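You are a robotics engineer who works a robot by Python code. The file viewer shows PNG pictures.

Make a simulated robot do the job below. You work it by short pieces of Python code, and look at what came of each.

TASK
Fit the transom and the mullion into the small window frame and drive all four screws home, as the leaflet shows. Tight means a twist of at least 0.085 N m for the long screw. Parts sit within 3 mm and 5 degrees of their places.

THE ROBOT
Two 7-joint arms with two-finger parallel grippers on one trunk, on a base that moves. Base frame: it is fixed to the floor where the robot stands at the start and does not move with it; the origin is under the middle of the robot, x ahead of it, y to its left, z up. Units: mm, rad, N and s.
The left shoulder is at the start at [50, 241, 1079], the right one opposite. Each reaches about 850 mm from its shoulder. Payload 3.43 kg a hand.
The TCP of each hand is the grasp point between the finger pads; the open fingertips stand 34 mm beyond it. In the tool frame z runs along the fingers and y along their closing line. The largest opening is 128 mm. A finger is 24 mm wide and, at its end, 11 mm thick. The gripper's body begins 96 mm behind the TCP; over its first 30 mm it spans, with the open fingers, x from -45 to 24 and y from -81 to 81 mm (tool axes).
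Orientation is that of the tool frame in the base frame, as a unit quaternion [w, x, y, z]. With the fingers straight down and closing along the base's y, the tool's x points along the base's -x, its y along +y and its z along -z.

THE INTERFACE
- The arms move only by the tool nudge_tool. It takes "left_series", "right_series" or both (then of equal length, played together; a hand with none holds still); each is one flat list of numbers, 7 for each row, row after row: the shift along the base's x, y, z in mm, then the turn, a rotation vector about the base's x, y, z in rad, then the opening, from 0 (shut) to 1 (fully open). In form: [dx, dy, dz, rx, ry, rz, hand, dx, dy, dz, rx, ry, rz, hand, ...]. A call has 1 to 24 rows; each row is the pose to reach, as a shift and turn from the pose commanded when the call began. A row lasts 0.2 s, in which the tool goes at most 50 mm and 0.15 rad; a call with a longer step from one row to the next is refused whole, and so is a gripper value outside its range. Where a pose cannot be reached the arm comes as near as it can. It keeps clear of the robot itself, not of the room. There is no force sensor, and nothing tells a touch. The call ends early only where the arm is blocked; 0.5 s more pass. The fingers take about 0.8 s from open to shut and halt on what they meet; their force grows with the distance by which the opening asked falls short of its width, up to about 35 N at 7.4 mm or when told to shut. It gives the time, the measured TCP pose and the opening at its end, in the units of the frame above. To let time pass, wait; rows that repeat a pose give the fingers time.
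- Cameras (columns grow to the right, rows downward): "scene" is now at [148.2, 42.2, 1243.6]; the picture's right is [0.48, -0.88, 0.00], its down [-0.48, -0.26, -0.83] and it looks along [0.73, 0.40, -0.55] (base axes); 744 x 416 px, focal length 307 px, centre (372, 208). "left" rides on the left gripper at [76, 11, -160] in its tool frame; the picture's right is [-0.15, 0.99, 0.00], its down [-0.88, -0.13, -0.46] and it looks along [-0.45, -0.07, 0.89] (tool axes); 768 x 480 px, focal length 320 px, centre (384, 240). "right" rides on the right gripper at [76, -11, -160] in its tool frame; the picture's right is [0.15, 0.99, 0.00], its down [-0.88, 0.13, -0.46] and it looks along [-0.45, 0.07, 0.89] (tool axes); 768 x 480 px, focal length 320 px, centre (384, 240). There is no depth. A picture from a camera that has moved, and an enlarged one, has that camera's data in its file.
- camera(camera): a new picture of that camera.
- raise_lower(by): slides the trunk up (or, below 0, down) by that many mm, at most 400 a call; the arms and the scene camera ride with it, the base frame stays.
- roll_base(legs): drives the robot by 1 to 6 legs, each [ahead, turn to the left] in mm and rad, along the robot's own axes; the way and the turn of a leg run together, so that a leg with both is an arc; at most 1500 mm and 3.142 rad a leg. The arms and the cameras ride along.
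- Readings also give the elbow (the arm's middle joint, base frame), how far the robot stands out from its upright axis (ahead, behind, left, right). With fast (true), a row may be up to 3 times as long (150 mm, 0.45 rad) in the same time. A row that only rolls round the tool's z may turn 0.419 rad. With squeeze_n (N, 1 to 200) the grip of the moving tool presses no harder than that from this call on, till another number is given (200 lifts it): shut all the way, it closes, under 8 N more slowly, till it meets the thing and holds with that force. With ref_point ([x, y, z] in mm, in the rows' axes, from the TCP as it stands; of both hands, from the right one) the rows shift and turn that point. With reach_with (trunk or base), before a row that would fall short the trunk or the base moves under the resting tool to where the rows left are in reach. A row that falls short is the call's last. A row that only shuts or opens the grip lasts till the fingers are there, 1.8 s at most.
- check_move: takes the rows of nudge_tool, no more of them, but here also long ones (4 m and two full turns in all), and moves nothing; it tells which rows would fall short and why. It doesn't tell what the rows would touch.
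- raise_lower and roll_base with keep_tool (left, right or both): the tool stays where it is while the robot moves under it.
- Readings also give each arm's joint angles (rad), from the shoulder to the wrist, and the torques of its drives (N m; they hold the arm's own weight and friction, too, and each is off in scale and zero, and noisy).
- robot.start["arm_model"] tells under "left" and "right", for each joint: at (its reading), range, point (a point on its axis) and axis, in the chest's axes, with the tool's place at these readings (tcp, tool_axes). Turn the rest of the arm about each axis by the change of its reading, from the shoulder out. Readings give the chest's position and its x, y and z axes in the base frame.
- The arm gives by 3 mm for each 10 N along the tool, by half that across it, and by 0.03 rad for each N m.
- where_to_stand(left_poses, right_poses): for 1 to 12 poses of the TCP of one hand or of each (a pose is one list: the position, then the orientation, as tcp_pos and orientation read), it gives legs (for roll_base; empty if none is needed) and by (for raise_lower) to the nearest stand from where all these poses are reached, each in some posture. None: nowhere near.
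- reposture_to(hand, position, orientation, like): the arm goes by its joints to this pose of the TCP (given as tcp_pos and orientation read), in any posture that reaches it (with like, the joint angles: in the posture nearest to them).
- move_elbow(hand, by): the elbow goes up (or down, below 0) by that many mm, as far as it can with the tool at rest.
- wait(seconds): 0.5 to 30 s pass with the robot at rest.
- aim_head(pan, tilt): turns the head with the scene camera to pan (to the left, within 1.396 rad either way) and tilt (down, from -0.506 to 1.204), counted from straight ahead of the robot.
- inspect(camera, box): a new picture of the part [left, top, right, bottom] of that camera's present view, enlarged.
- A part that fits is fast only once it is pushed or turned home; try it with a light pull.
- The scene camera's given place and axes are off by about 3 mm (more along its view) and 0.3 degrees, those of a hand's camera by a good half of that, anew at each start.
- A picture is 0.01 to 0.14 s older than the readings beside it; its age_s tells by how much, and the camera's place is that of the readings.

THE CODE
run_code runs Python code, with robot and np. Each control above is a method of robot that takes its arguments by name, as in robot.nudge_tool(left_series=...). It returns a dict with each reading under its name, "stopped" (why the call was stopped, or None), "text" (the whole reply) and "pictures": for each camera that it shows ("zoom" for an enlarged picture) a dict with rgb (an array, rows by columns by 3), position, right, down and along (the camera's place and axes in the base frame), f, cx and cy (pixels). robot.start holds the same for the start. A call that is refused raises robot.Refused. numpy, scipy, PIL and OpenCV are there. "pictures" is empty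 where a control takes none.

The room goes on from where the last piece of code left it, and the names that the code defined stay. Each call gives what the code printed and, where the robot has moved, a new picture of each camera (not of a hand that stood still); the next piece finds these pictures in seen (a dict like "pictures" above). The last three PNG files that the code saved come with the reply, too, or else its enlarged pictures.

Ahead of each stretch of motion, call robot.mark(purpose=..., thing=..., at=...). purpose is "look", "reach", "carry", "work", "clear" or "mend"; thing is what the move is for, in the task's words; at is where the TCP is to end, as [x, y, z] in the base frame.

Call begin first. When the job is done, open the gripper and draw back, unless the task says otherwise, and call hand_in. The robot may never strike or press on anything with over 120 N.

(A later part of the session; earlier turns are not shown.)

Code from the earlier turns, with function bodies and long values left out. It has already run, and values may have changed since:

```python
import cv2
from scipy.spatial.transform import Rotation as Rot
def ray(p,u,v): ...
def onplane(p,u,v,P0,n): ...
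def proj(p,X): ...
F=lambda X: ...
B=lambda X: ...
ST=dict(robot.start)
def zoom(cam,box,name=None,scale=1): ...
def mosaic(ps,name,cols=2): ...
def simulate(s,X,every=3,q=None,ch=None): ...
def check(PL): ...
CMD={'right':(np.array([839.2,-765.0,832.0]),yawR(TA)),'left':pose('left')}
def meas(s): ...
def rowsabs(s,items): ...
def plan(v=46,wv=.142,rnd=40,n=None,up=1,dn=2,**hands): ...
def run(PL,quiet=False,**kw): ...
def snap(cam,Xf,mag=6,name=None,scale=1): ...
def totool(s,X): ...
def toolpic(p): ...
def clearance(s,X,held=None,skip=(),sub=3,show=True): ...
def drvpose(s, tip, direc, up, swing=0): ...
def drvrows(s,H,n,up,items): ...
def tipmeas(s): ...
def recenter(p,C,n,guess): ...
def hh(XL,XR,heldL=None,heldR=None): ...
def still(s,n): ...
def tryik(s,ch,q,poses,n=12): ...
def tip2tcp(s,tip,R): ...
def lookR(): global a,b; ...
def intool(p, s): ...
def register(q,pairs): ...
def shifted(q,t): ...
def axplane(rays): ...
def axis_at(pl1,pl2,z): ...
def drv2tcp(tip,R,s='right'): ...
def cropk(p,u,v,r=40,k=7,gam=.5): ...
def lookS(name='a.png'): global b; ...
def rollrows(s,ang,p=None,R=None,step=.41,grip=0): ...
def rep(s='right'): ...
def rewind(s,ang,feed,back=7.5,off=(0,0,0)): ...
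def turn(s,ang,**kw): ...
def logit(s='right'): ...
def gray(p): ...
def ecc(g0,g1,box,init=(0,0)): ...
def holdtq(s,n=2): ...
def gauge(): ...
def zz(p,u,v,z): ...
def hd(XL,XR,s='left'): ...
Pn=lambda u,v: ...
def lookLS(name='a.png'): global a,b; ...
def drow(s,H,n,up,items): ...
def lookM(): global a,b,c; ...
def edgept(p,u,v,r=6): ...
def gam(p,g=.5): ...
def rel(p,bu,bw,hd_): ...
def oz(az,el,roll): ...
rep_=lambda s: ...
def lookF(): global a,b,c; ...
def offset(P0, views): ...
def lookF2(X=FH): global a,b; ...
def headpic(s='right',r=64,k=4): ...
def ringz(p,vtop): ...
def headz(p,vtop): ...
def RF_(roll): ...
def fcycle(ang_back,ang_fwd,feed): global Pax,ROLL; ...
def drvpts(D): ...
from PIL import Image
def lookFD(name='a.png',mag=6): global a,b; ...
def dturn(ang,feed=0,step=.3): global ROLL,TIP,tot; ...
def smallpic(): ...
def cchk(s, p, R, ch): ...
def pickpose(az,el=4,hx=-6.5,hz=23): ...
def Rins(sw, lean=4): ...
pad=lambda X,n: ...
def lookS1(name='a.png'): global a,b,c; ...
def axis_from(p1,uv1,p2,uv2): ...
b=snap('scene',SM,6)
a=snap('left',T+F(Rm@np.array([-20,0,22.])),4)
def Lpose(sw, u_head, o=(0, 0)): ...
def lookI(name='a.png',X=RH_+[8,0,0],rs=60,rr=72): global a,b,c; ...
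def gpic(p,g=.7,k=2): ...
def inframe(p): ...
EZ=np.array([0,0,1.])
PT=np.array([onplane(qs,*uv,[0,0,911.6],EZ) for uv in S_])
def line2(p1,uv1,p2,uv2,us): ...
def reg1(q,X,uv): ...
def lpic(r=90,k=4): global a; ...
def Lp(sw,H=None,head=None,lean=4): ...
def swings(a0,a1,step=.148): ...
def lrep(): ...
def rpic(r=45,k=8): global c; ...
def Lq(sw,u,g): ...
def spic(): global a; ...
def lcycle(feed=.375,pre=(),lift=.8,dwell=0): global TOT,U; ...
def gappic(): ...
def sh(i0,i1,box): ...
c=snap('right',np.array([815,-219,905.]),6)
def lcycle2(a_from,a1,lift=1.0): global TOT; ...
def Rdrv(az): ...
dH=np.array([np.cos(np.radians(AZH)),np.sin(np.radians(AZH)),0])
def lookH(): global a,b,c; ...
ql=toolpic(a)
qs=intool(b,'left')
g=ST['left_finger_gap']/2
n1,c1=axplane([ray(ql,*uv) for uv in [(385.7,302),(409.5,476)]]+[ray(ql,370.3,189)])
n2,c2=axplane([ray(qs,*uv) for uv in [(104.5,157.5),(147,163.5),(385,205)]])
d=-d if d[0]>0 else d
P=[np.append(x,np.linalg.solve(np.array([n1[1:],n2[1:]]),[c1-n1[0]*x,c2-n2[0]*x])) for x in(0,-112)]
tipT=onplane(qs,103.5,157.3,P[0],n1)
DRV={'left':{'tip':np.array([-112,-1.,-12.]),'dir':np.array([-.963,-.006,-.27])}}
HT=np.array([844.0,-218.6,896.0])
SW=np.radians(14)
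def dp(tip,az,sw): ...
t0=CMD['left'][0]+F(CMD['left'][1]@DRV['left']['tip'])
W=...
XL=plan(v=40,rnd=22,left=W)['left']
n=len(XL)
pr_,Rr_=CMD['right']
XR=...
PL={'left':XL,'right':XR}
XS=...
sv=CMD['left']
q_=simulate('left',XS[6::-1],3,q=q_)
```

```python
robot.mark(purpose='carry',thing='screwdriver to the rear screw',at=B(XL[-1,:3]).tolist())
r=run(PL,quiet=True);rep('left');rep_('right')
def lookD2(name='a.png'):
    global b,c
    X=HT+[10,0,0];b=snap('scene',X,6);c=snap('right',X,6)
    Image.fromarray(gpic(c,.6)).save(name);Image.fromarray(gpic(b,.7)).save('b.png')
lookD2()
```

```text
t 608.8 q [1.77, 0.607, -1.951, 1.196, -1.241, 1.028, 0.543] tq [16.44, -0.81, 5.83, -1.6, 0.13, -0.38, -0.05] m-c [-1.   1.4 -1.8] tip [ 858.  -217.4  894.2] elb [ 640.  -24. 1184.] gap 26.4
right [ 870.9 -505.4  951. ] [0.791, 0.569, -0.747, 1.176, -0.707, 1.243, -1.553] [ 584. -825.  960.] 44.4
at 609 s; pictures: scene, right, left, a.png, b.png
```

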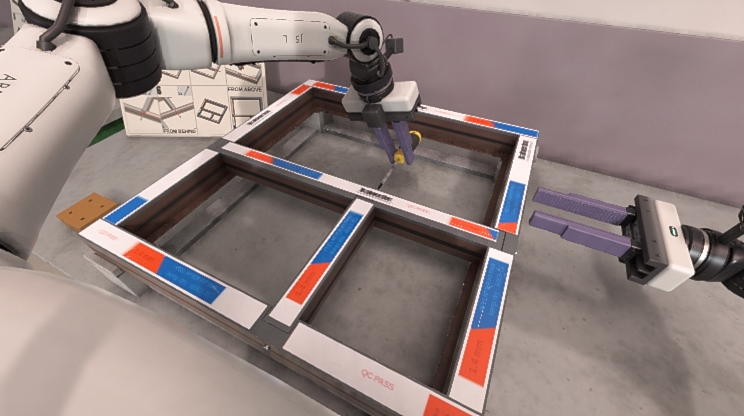

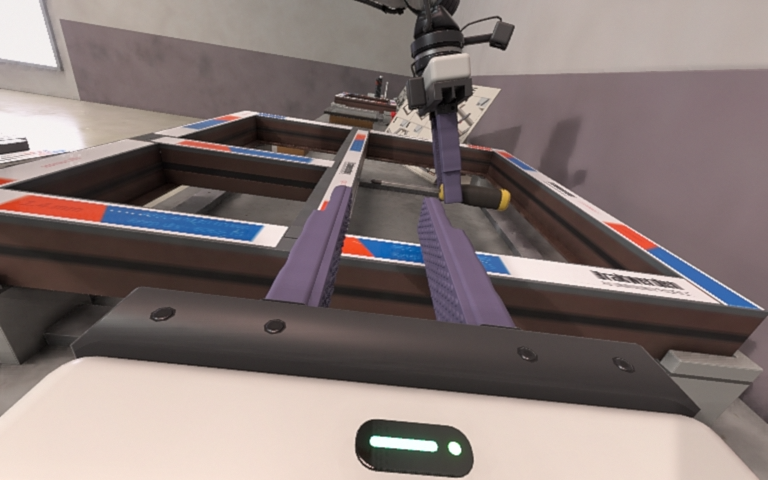

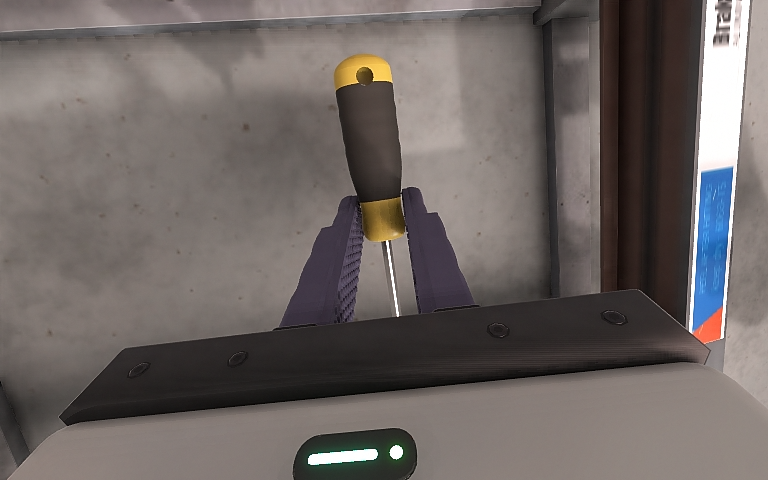

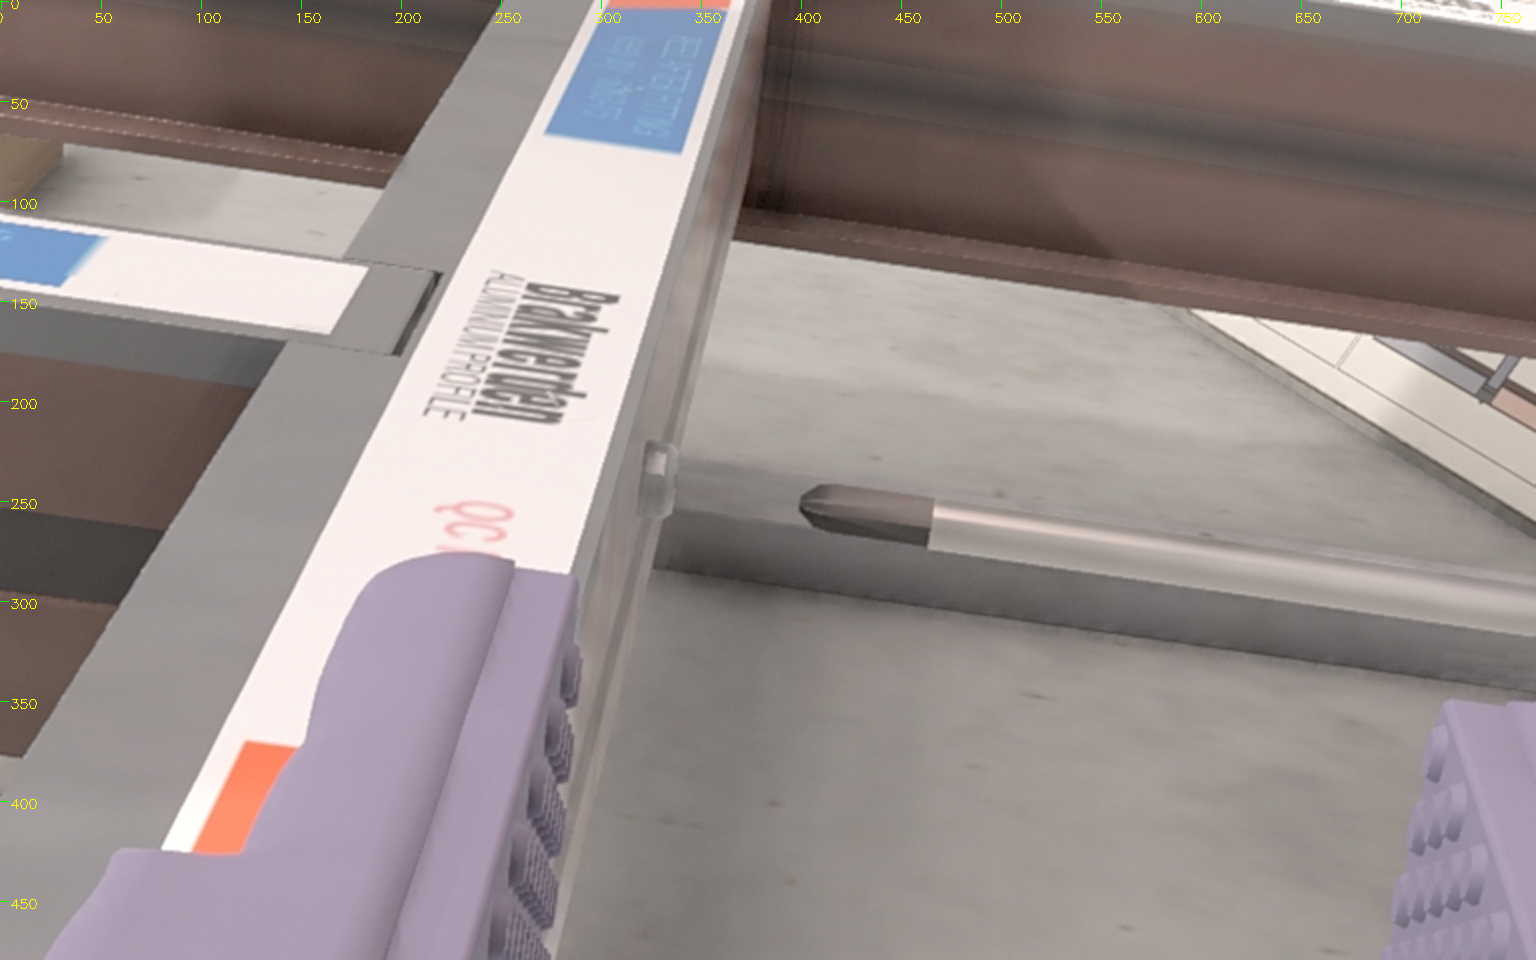

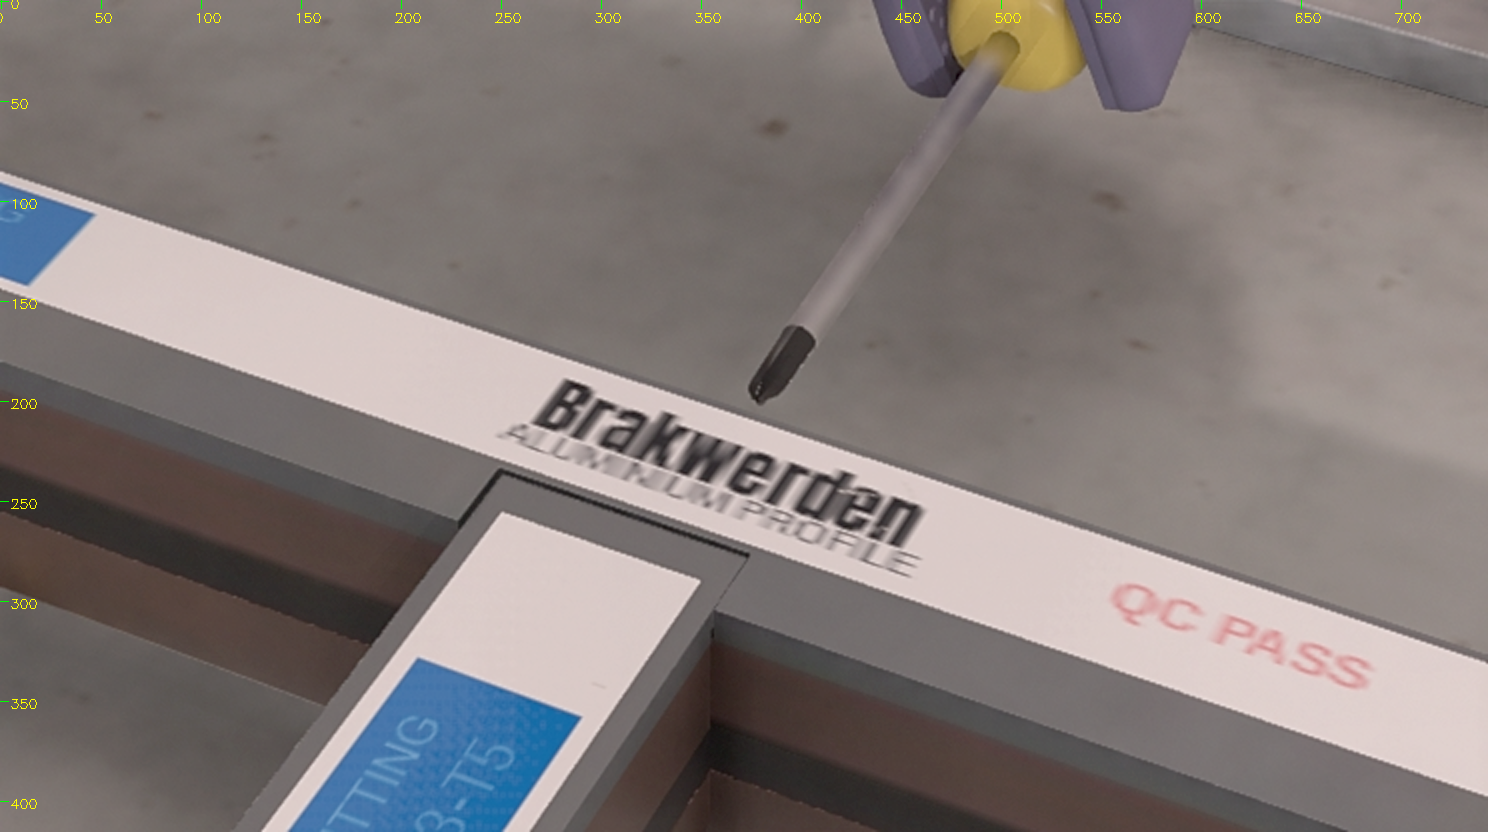

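```python
HT=np.array([843.9,-219.1,895.9])
Image.fromarray(np.hstack([cropk(c,335,240,30,12,.8),cropk(c,420,255,30,12,.8)])).save('a.png')
qs=reg1(inframe(b),PT[3]+[.1,0,0],(349.6,289.8));qr2=reg1(inframe(c),HT,(336.3,240.5))
L_=line2(qs,[(377.8,199),(399.5,167.3),(500.5,23)],qr2,[(400,251.7),(466,261.6),(765,302.6)],[844,859,950]);print(L_)
d=(L_[0]-L_[2]);d/=np.linalg.norm(d);print('dir',d.round(4).tolist(),'tool',(meas('left')[1].T@B(d)).round(4).tolist(),'cmd tool',(CMD['left'][1].T@B(d)).round(4).tolist())
print('tip',onplane(qr2,399.3,251.6,L_[1],np.array([0,1.,0])),tipmeas('left'))
print('check: blue corner from R',onplane(qr2,272,66.5,[0,0,911.6],EZ),PT[4],'label',onplane(qr2,165.5,167.3,[0,0,911.6],EZ),PT[3])
```

```text
plane res mrad [-0.09  0.1  -0.02]
plane res mrad [ 0.17 -0.2   0.04]
[array([ 844.  , -218.28,  895.  ]), array([ 859.  , -218.27,  895.08]), array([ 950.  , -218.2 ,  895.59])]
dir [-1.0, -0.0008, -0.0056] tool [-0.9641, -0.0082, -0.2654] cmd tool [-0.9643, -0.0066, -0.2646]
tip [ 859.13 -218.27  895.17] [ 858.   -217.43  894.16]
check: blue corner from R [ 816.38 -112.79  911.6 ] [ 816.33 -113.48  911.6 ] label [ 804.21 -234.18  911.6 ] [ 803.94 -234.98  911.6 ]
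at 609 s; pictures: a.png
```

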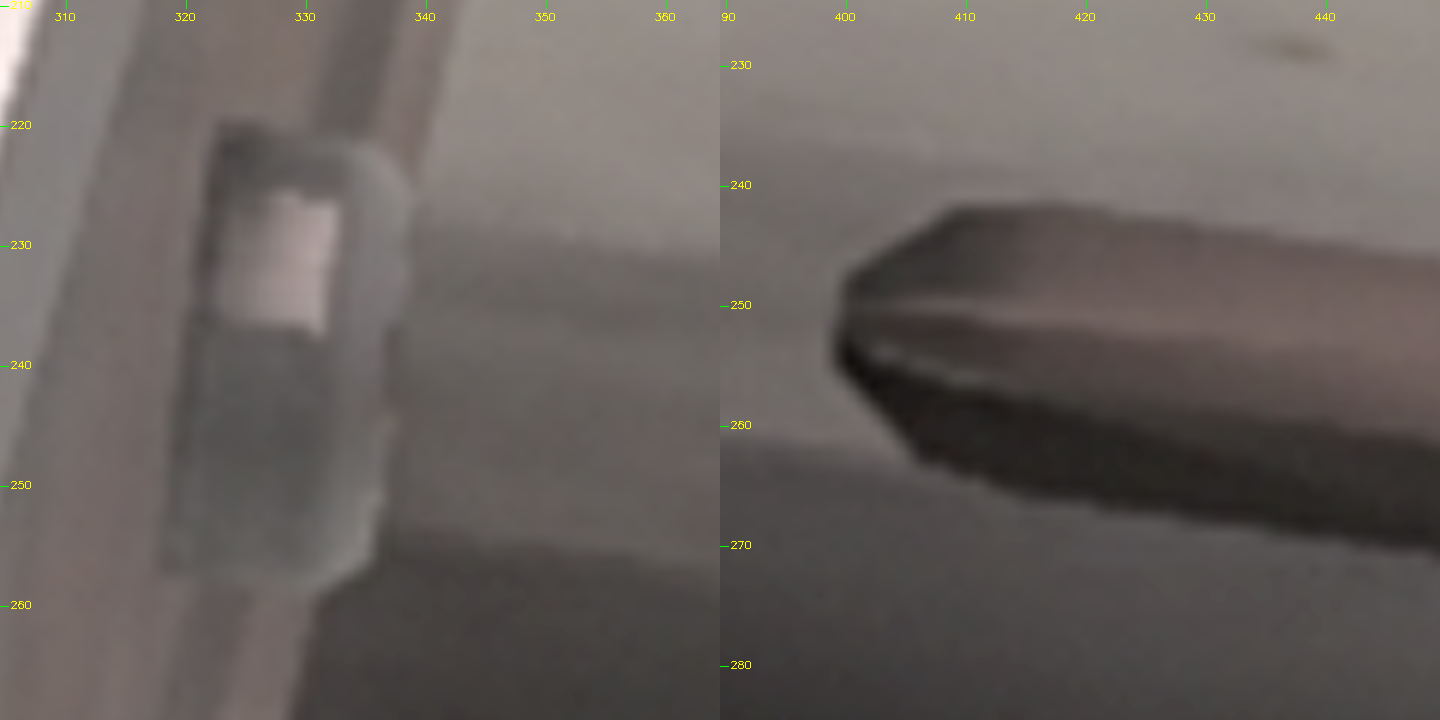

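```python
DRV['left']['dir']=np.array([-.9642,-.0075,-.265]);TC=HT*0+[847.0,-218.7,895.7]
robot.mark(purpose='work',thing='rear screw',at=B(dp(TC-[8,0,0],180,SW)[0]).tolist())
r=run({'left':rowsabs('left',[dp(TC+[4,0,0],180,SW)+(0,),dp(TC,180,SW)+(0,)])},quiet=True);rep('left')
def lookD3(name='a.png'):
    global b,c
    X=HT+[10,0,0];b=snap('scene',X,6);c=snap('right',X,6)
    im=np.hstack([cropk(c,372,245,60,6,.8),cropk(b,385,205,90,4,.7)]);Image.fromarray(im).save(name);return im
lookD3();cG0=c
```

```text
t 609.8 q [1.787, 0.641, -1.962, 1.269, -1.262, 1.018, 0.583] tq [15.69, -0.41, 6.08, -1.57, 0.14, -0.44, -0.03] m-c [-1.5 -0.4  0.5] tip [ 845.6 -219.1  895.5] elb [ 634.  -16. 1187.] gap 26.4
at 610 s; pictures: scene, left, a.png
```

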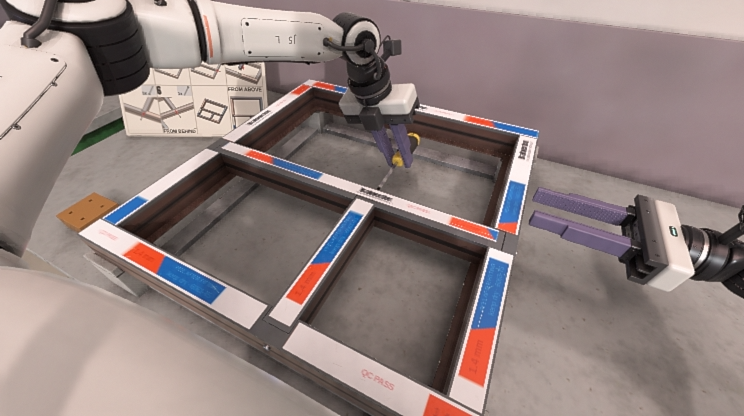

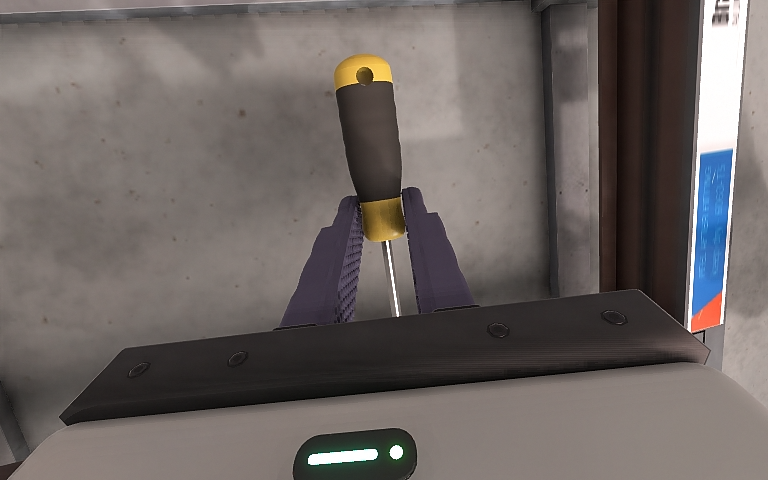

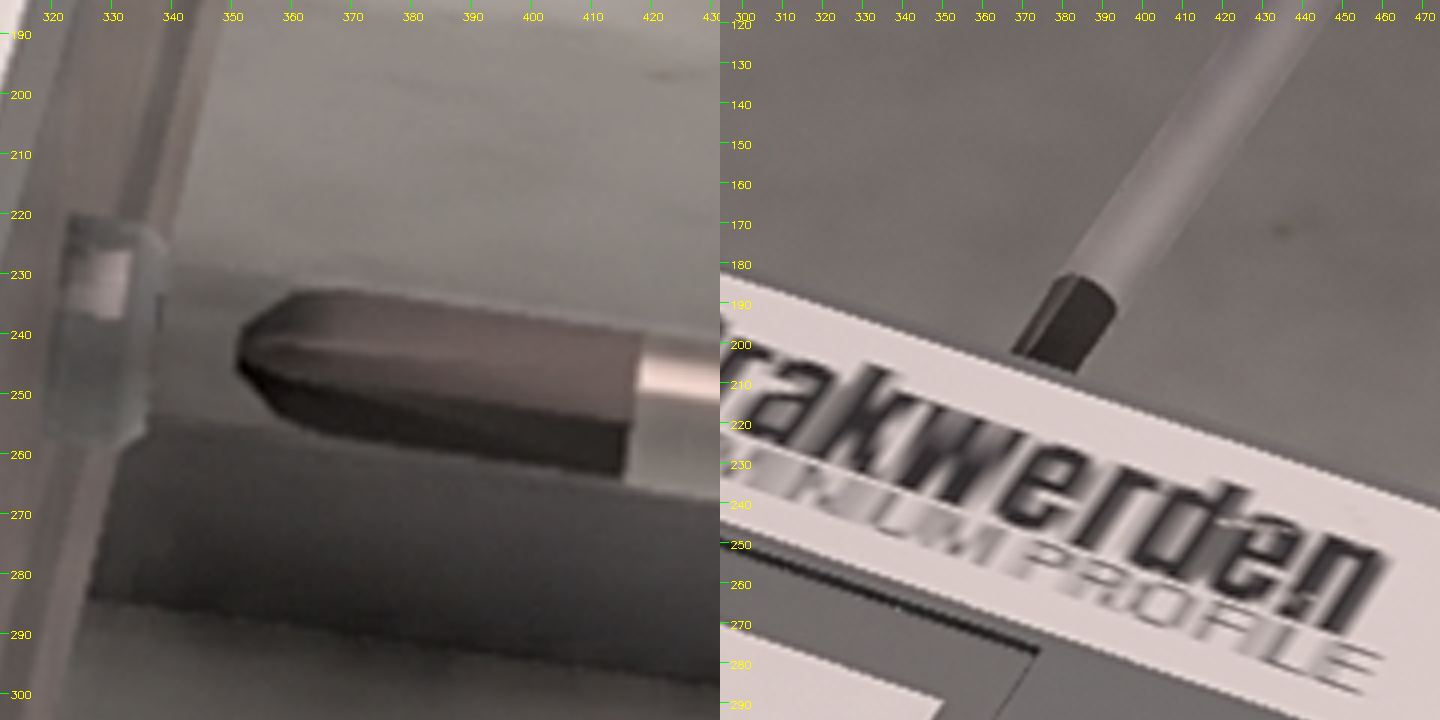

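```python
qs=reg1(inframe(b),PT[3]+[.1,0,0],(350.3,289.6));qr2=reg1(inframe(c),HT,(336.3,240.5))
L_=line2(qs,[(376,205.3),(387,189),(436.5,118)],qr2,[(351.3,242.7),(417,252.2),(431,254.2)],[844,870]);print(L_)
off=np.clip(HT-L_[0],-1,1)*[0,1,1];TC=TC+off;TC[0]=836.6;print(TC)
r=run({'left':rowsabs('left',[dp(TC+[7,0,0],180,SW)+(0,),dp(TC+[3,0,0],180,SW)+(0,),dp(TC,180,SW)+(0,)])},quiet=True);rep('left');lookD3()
```

```text
plane res mrad [-0.06  0.08 -0.01]
plane res mrad [ 0.   -0.01  0.  ]
[array([ 844.  , -219.33,  895.96]), array([ 870.  , -219.19,  895.92])]
[ 836.6  -218.47  895.64]
t 610.9 q [1.803, 0.665, -1.972, 1.325, -1.286, 1.004, 0.621] tq [13.34, -1.07, 5.38, 0.41, 1.03, 1.03, -0.07] m-c [2.5 0.7 0.1] tip [ 839.3 -218.1  894.3] elb [ 630.  -14. 1190.] gap 26.4
at 611 s; pictures: scene, right, left, a.png
```

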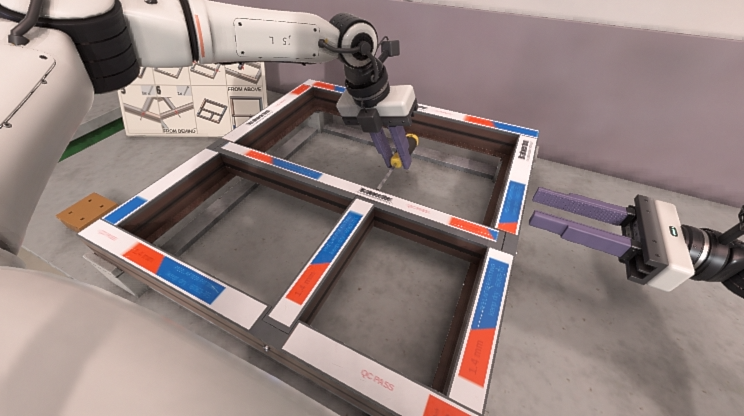

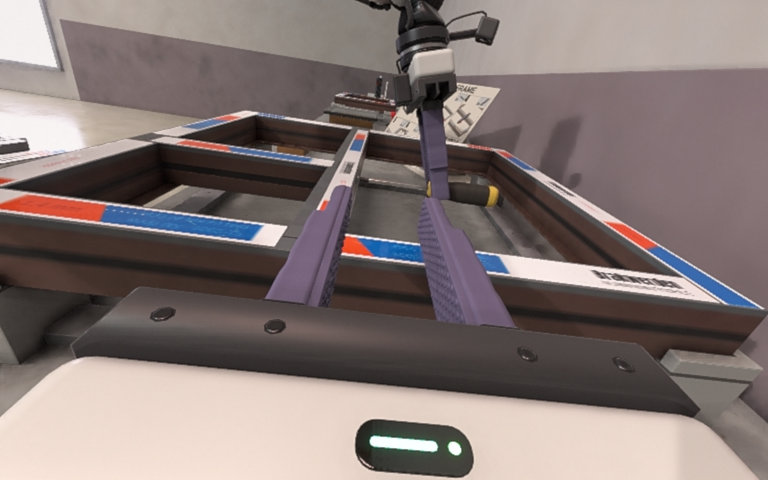

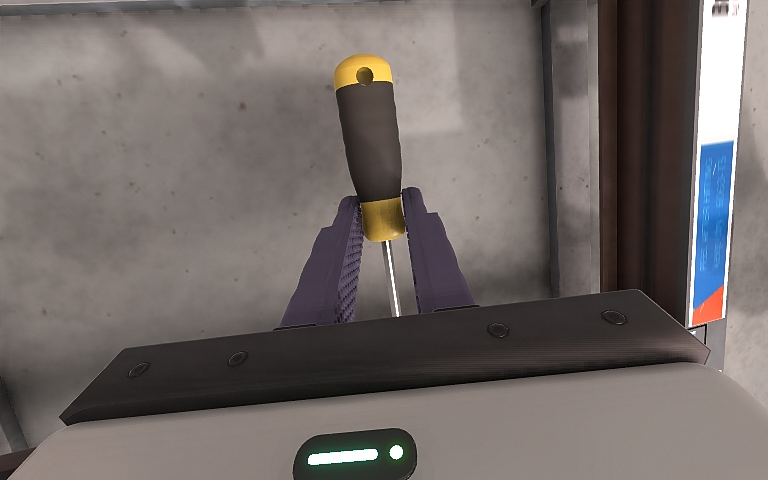

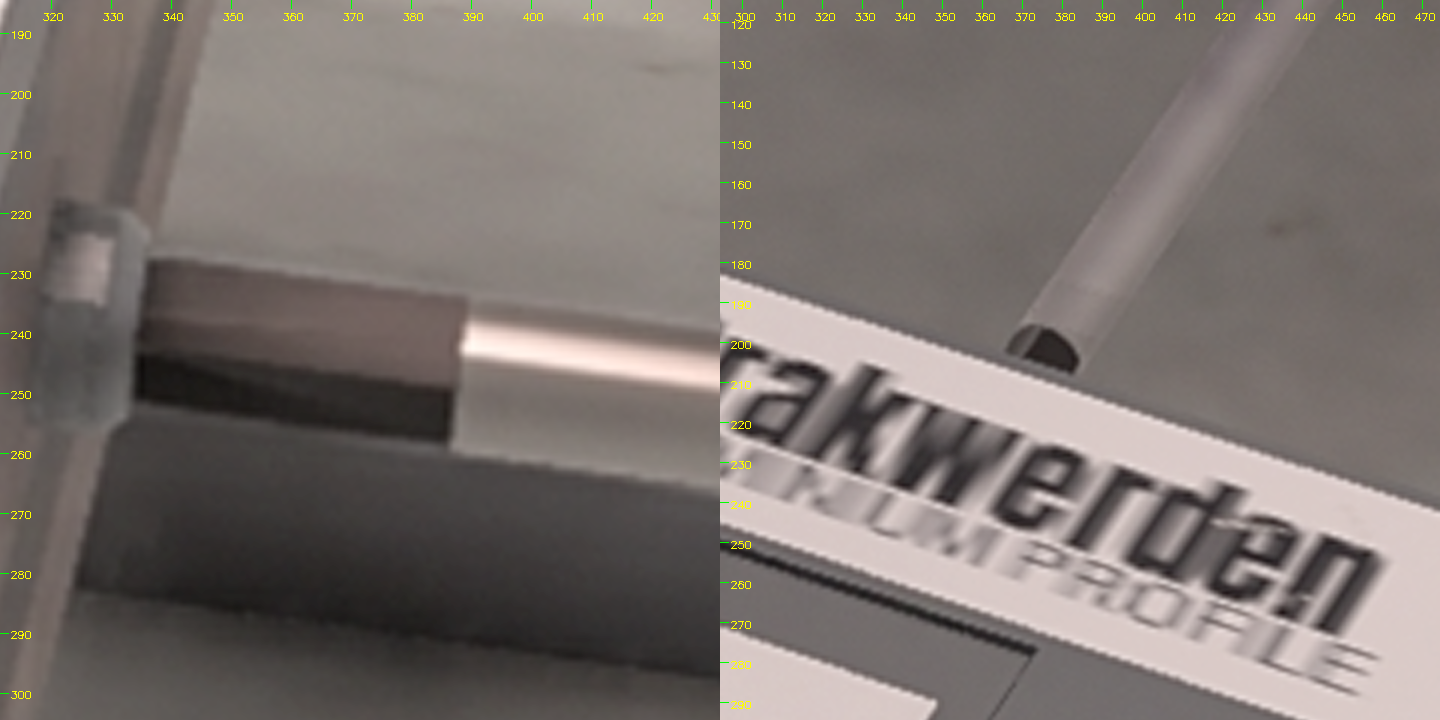

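```python
def g2(p): return cv2.GaussianBlur(cv2.cvtColor(np.asarray(p['rgb']),cv2.COLOR_RGB2GRAY).astype(np.float32),(0,0),.8)
def sh2(p0,p1,box,init=(0,0)):
    x0,y0,x1,y1=box;W=np.array([[1,0,x0+init[0]],[0,1,y0+init[1]]],np.float32);cc,W=cv2.findTransformECC(g2(p0)[y0:y1,x0:x1],g2(p1),W,cv2.MOTION_TRANSLATION,(3,200,1e-6),None,5);return W[:,2]-[x0,y0]
def gapR(p=None):
    p=c if p is None else p;t=sh2(cG0,p,(240,135,308,212));m=sh2(cG0,p,(120,120,190,172),t);m2=sh2(cG0,p,(10,105,70,150),t)
    print('text',t.round(2),'mullion-text mm',((m-t)/4.2).round(3),((m2-t)/4.2).round(3));return (m-t)[0]/4.2
gapR()
TC[0]-=1.5
def dswing(a1,feed=0,step=.125):
    global SW,TC
    sw=swings(SW,a1,step);it=[dp(TC-[feed*(k+1)/len(sw),0,0],180,s_)+(0,) for k,s_ in enumerate(sw)];TC=TC-[feed,0,0]
    r=run({'left':rowsabs('left',it)},quiet=True);SW=a1;rep('left')
dswing(np.radians(42));lookD3();gapR()
```

```text
text [-2.63 -2.42] mullion-text mm [-0.01  0.04] [-0.04  0.06]
t 612.2 q [1.527, 0.845, -1.695, 1.21, -0.874, 0.934, 0.201] tq [12.92, 0.25, 4.7, 2.87, 1.29, 1.62, 0.11] m-c [2.6 0.3 0.3] tip [ 838.  -219.2  894.4] elb [ 598.   31. 1124.] gap 26.4
text [-4.58 -2.81] mullion-text mm [-0.01 -0.04] [-0.07 -0.02]
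at 612 s; pictures: scene, right, left, a.png
```

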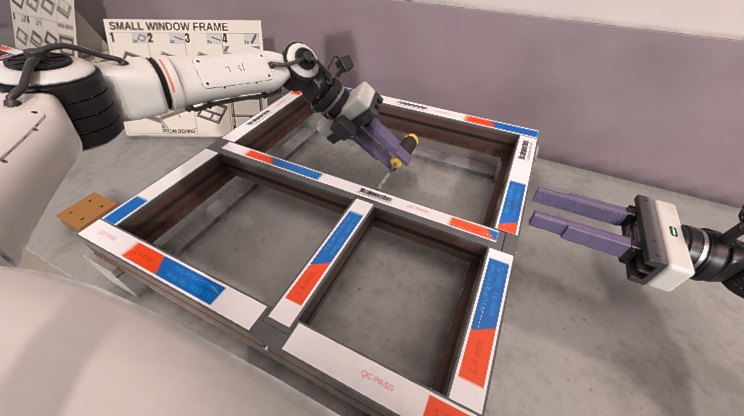

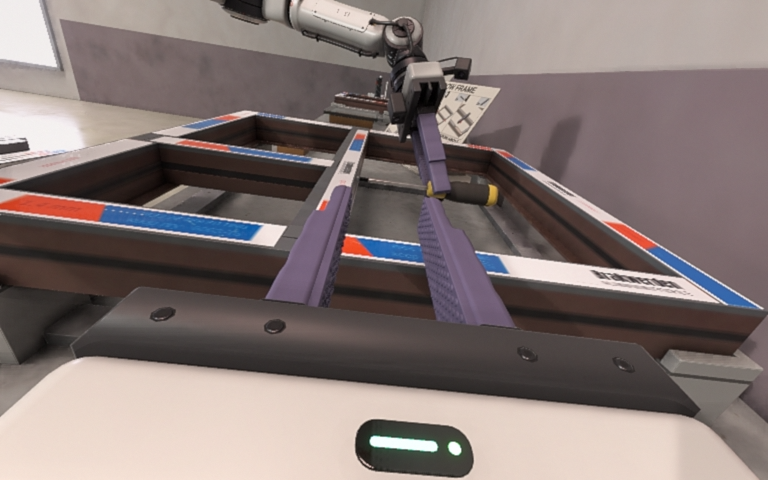

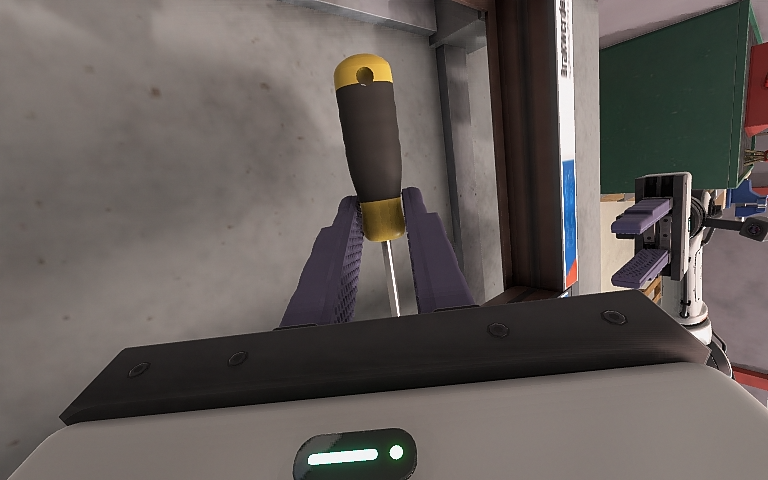

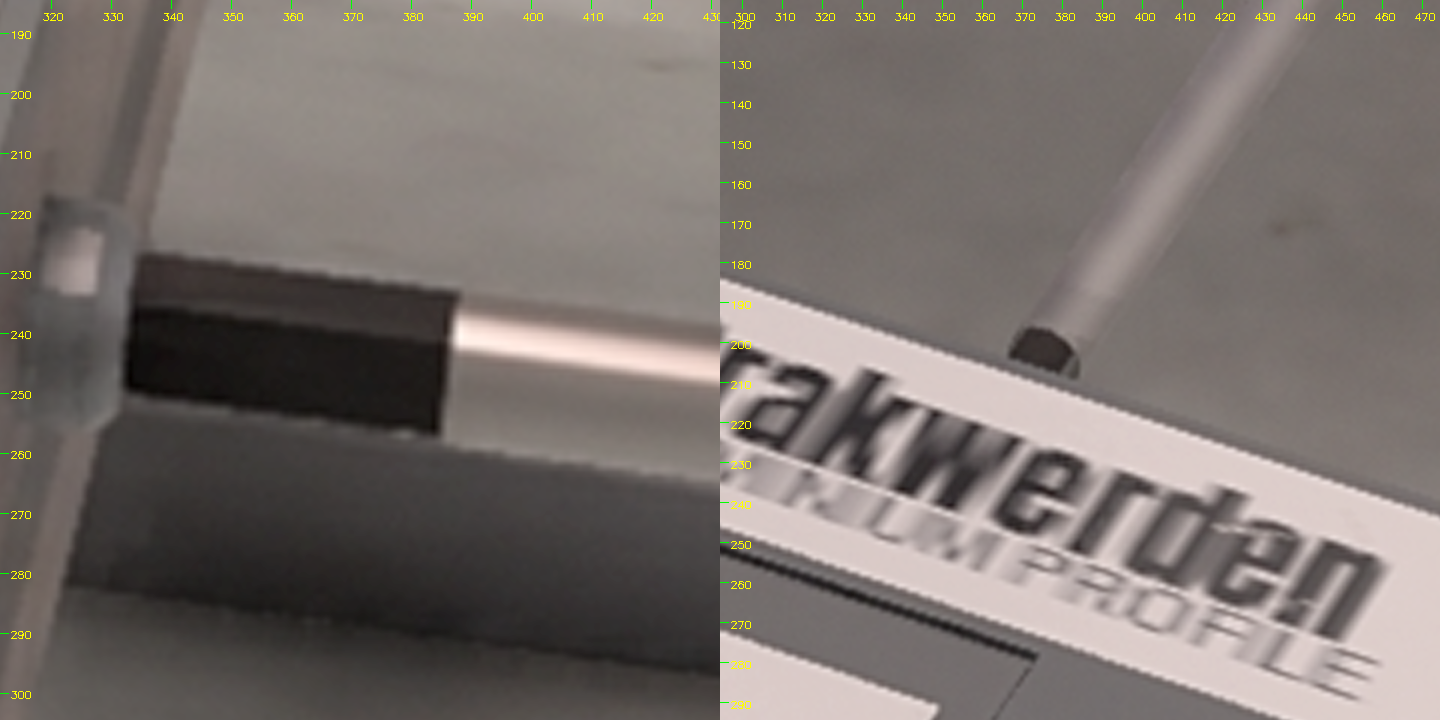

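```python
h1=cropk(c,335,240,30,12,.8)
dswing(np.radians(68),feed=.2);lookD3();gapR()
Image.fromarray(np.hstack([h1,cropk(c,335,240,30,12,.8)])).save('b.png')
```

```text
t 613.3 q [1.211, 0.815, -1.417, 0.942, -0.443, 1.1, -0.182] tq [13.38, 2.79, 4.52, 3.72, 1.3, 2.2, 0.15] m-c [ 4.3  2.3 -0.9] tip [ 839.4 -217.1  894.3] elb [ 592.   25. 1063.] gap 26.4
text [-6.75 -2.68] mullion-text mm [ 0.06 -0.11] [-0.   -0.08]
at 613 s; pictures: scene, left, a.png, b.png
```

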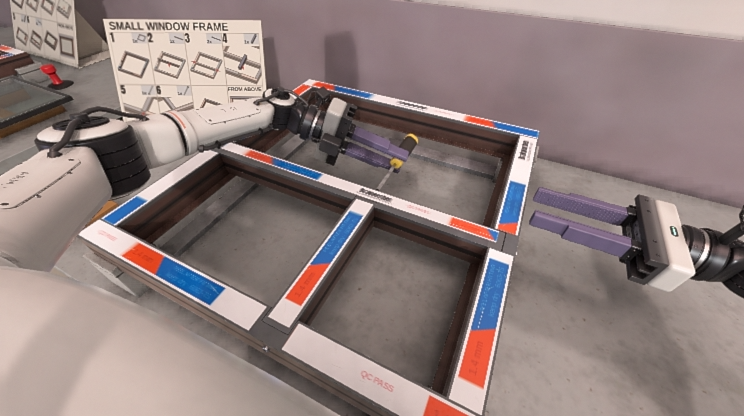

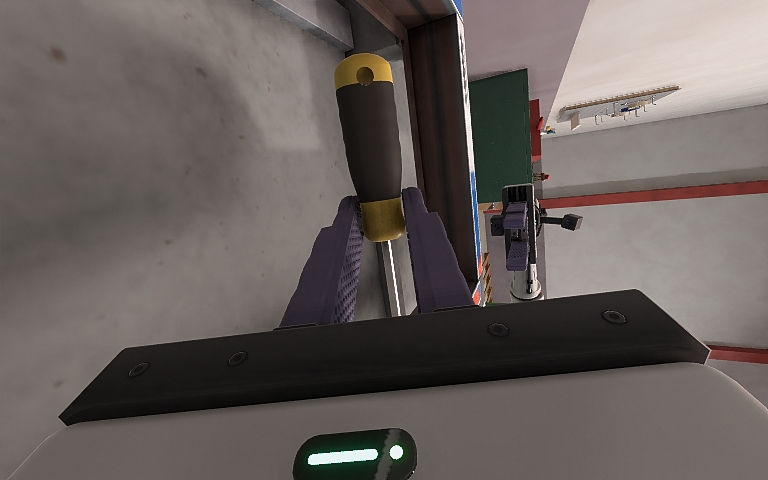

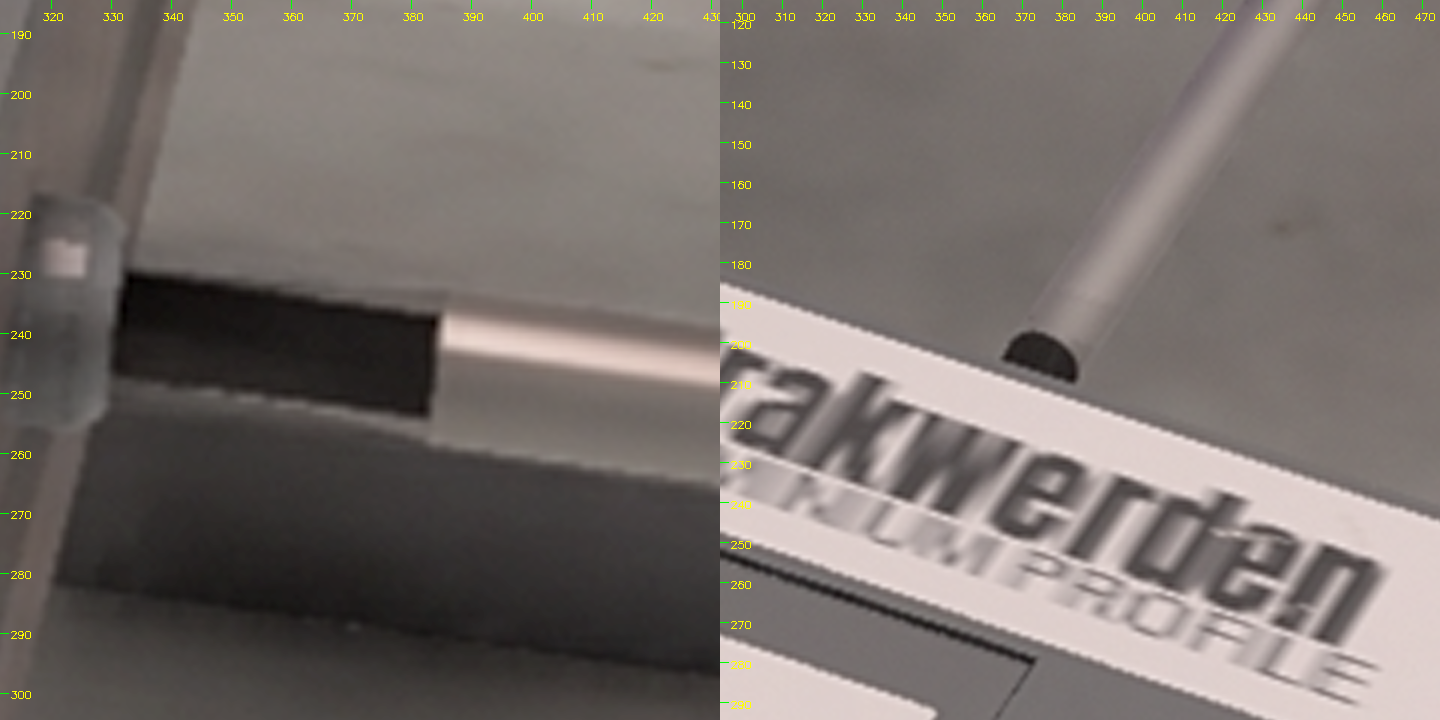

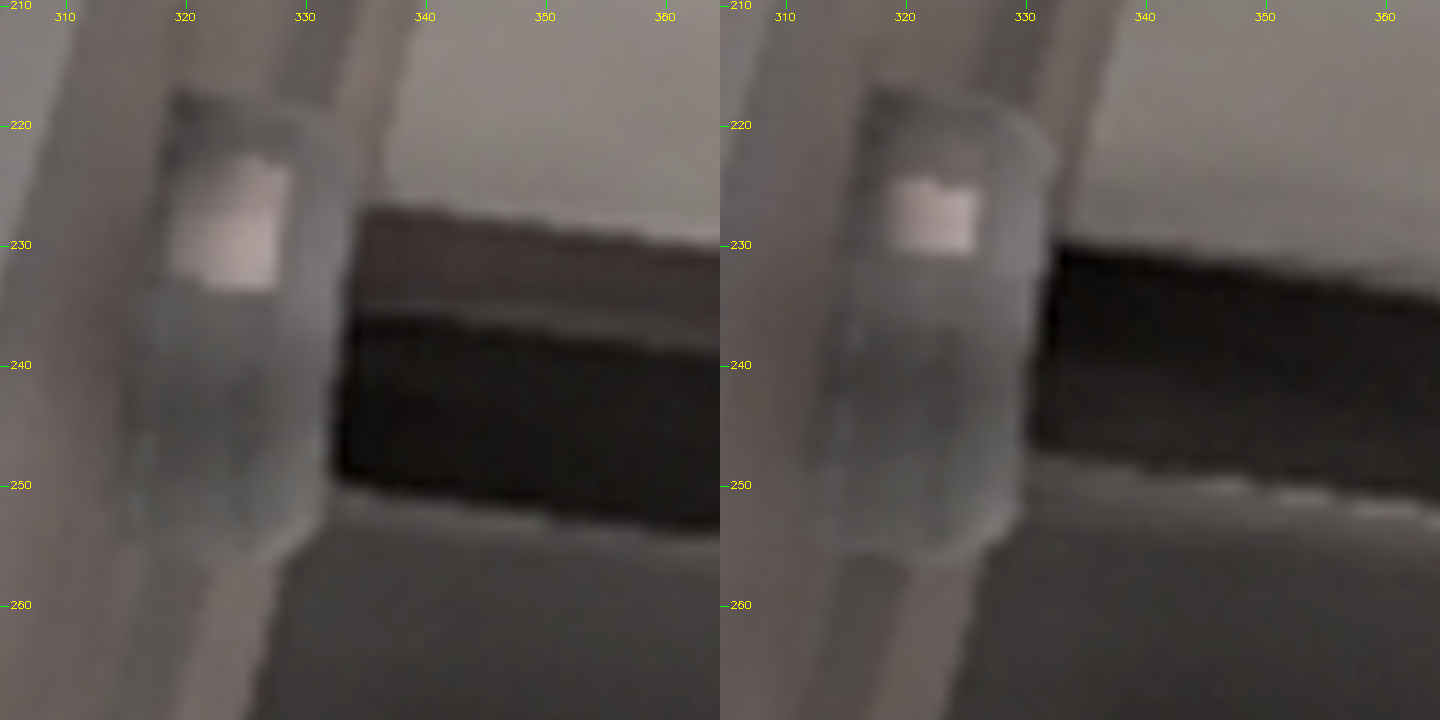

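```python
def butt(): return zoom('left',[300,40,428,120])
TW={'load68':butt()}
SWB=np.radians(68-8-90);ub=850.5   # the cross now matches the bit at about -30 degrees
it=[dp(TC+[3,0,0],180,SW-.06)+(0,),dp([843,TC[1],TC[2]],180,SW-.1)+(0,),dp([ub,TC[1],TC[2]],180,SW-.12)+(0,)]
it+=[dp([ub,TC[1],TC[2]],180,s_)+(0,) for s_ in swings(SW-.12,SWB)]+[dp([846.5,TC[1],TC[2]],180,SWB)+(0,)]
X=rowsabs('left',it);hh(X,still('right',len(X)))
r=run({'left':X},quiet=True);SW=SWB;TC[0]=846.5;rep('left');lookD3();gapR();TW['free']=butt()
mosaic([TW['load68'],TW['free']],'b.png')
```

```text
hand-hand (109.5, 14)
t 616.8 q [1.824, 0.157, -2.173, 1.117, -1.637, 1.419, 0.871] tq [16.29, 0.49, 3.83, -2.97, -0.54, 0.27, -0.06] m-c [-1.1 -0.1 -0.3] tip [ 845.4 -218.9  894.9] elb [ 685. -154. 1204.] gap 26.4
text [-4.09 -6.68] mullion-text mm [ 0.04 -0.07] [ 0.08 -0.07]
at 617 s; pictures: scene, right, left, a.png, b.png
```

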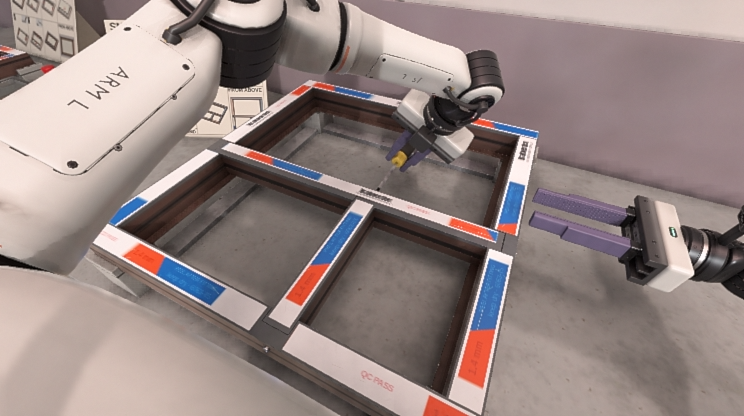

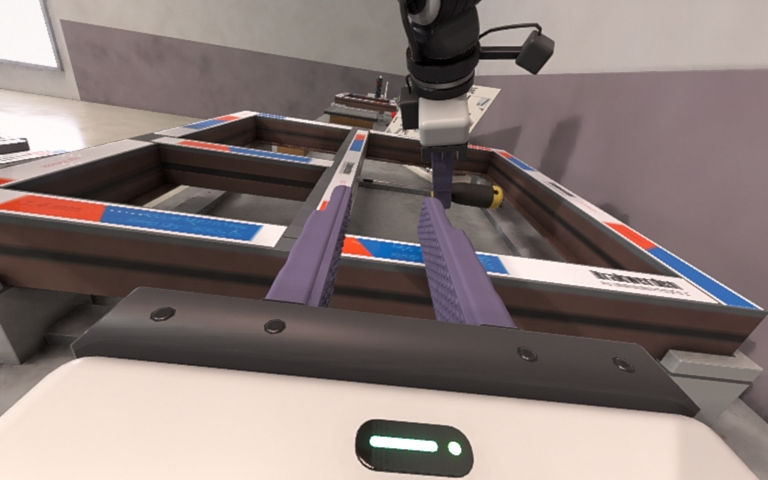

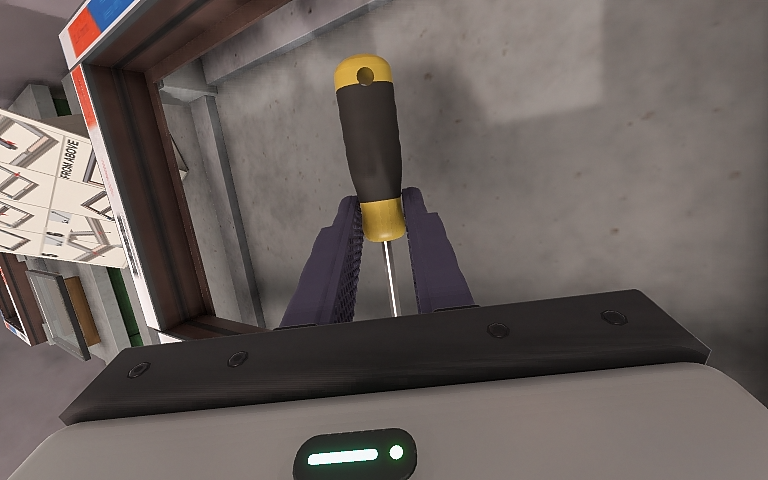

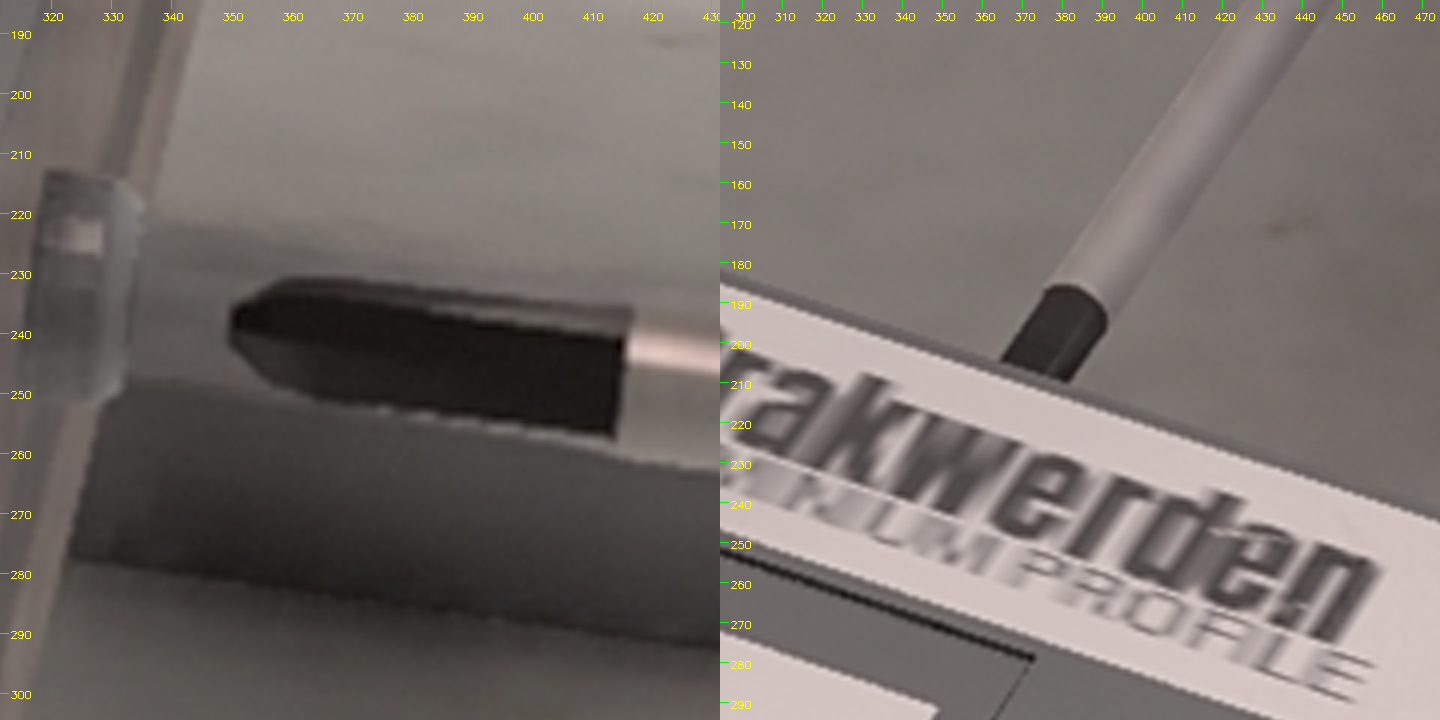

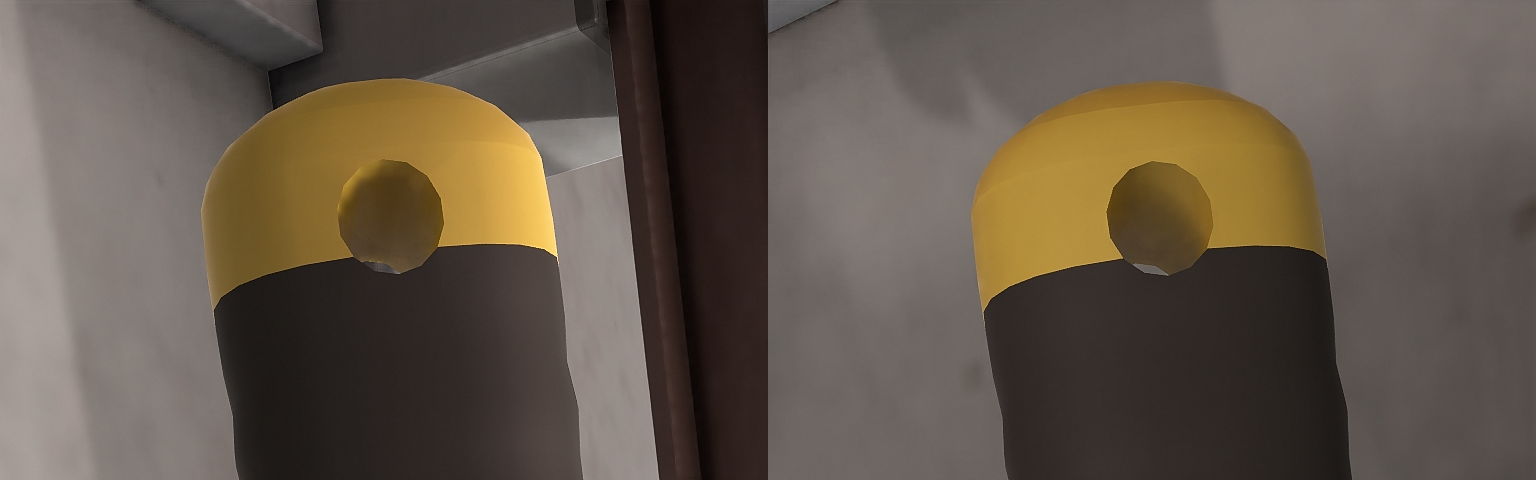

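```python
HT2=HT-[1.0,0,0]
qs=reg1(inframe(b),PT[3]+[-.9,0,0],(349.3,291.8));qr2=reg1(inframe(c),HT2,(332.3,233.8))
L_=line2(qs,[(372.6,207.3),(383.9,190.8),(434,118)],qr2,[(350,238.6),(415.5,248),(431,250.2)],[843,870]);print(L_)
off=np.clip(HT2-L_[0],-1.5,1.5)*[0,1,1];TC=TC+off;TC[0]=834.6;print(TC)
r=run({'left':rowsabs('left',[dp(TC+[9,0,0],180,SW)+(0,),dp(TC+[4,0,0],180,SW)+(0,),dp(TC,180,SW)+(0,)])},quiet=True);rep('left');lookD3();gapR()
```

```text
plane res mrad [-0.01  0.01 -0.  ]
plane res mrad [ 0.   -0.01  0.  ]
[array([ 843.  , -218.27,  895.1 ]), array([ 870.  , -218.01,  895.01])]
[ 834.6  -219.3   896.44]
t 617.7 q [1.845, 0.18, -2.175, 1.187, -1.648, 1.417, 0.915] tq [13.36, 1.43, 2.95, -0.33, 1.37, 2.02, -0.08] m-c [ 4.3 -0.1  1.5] tip [ 839.1 -219.3  896.8] elb [ 679. -147. 1210.] gap 26.4
text [-2.66 -3.78] mullion-text mm [ 0.05 -0.04] [ 0.04 -0.02]
at 618 s; pictures: scene, right, left, a.png
```

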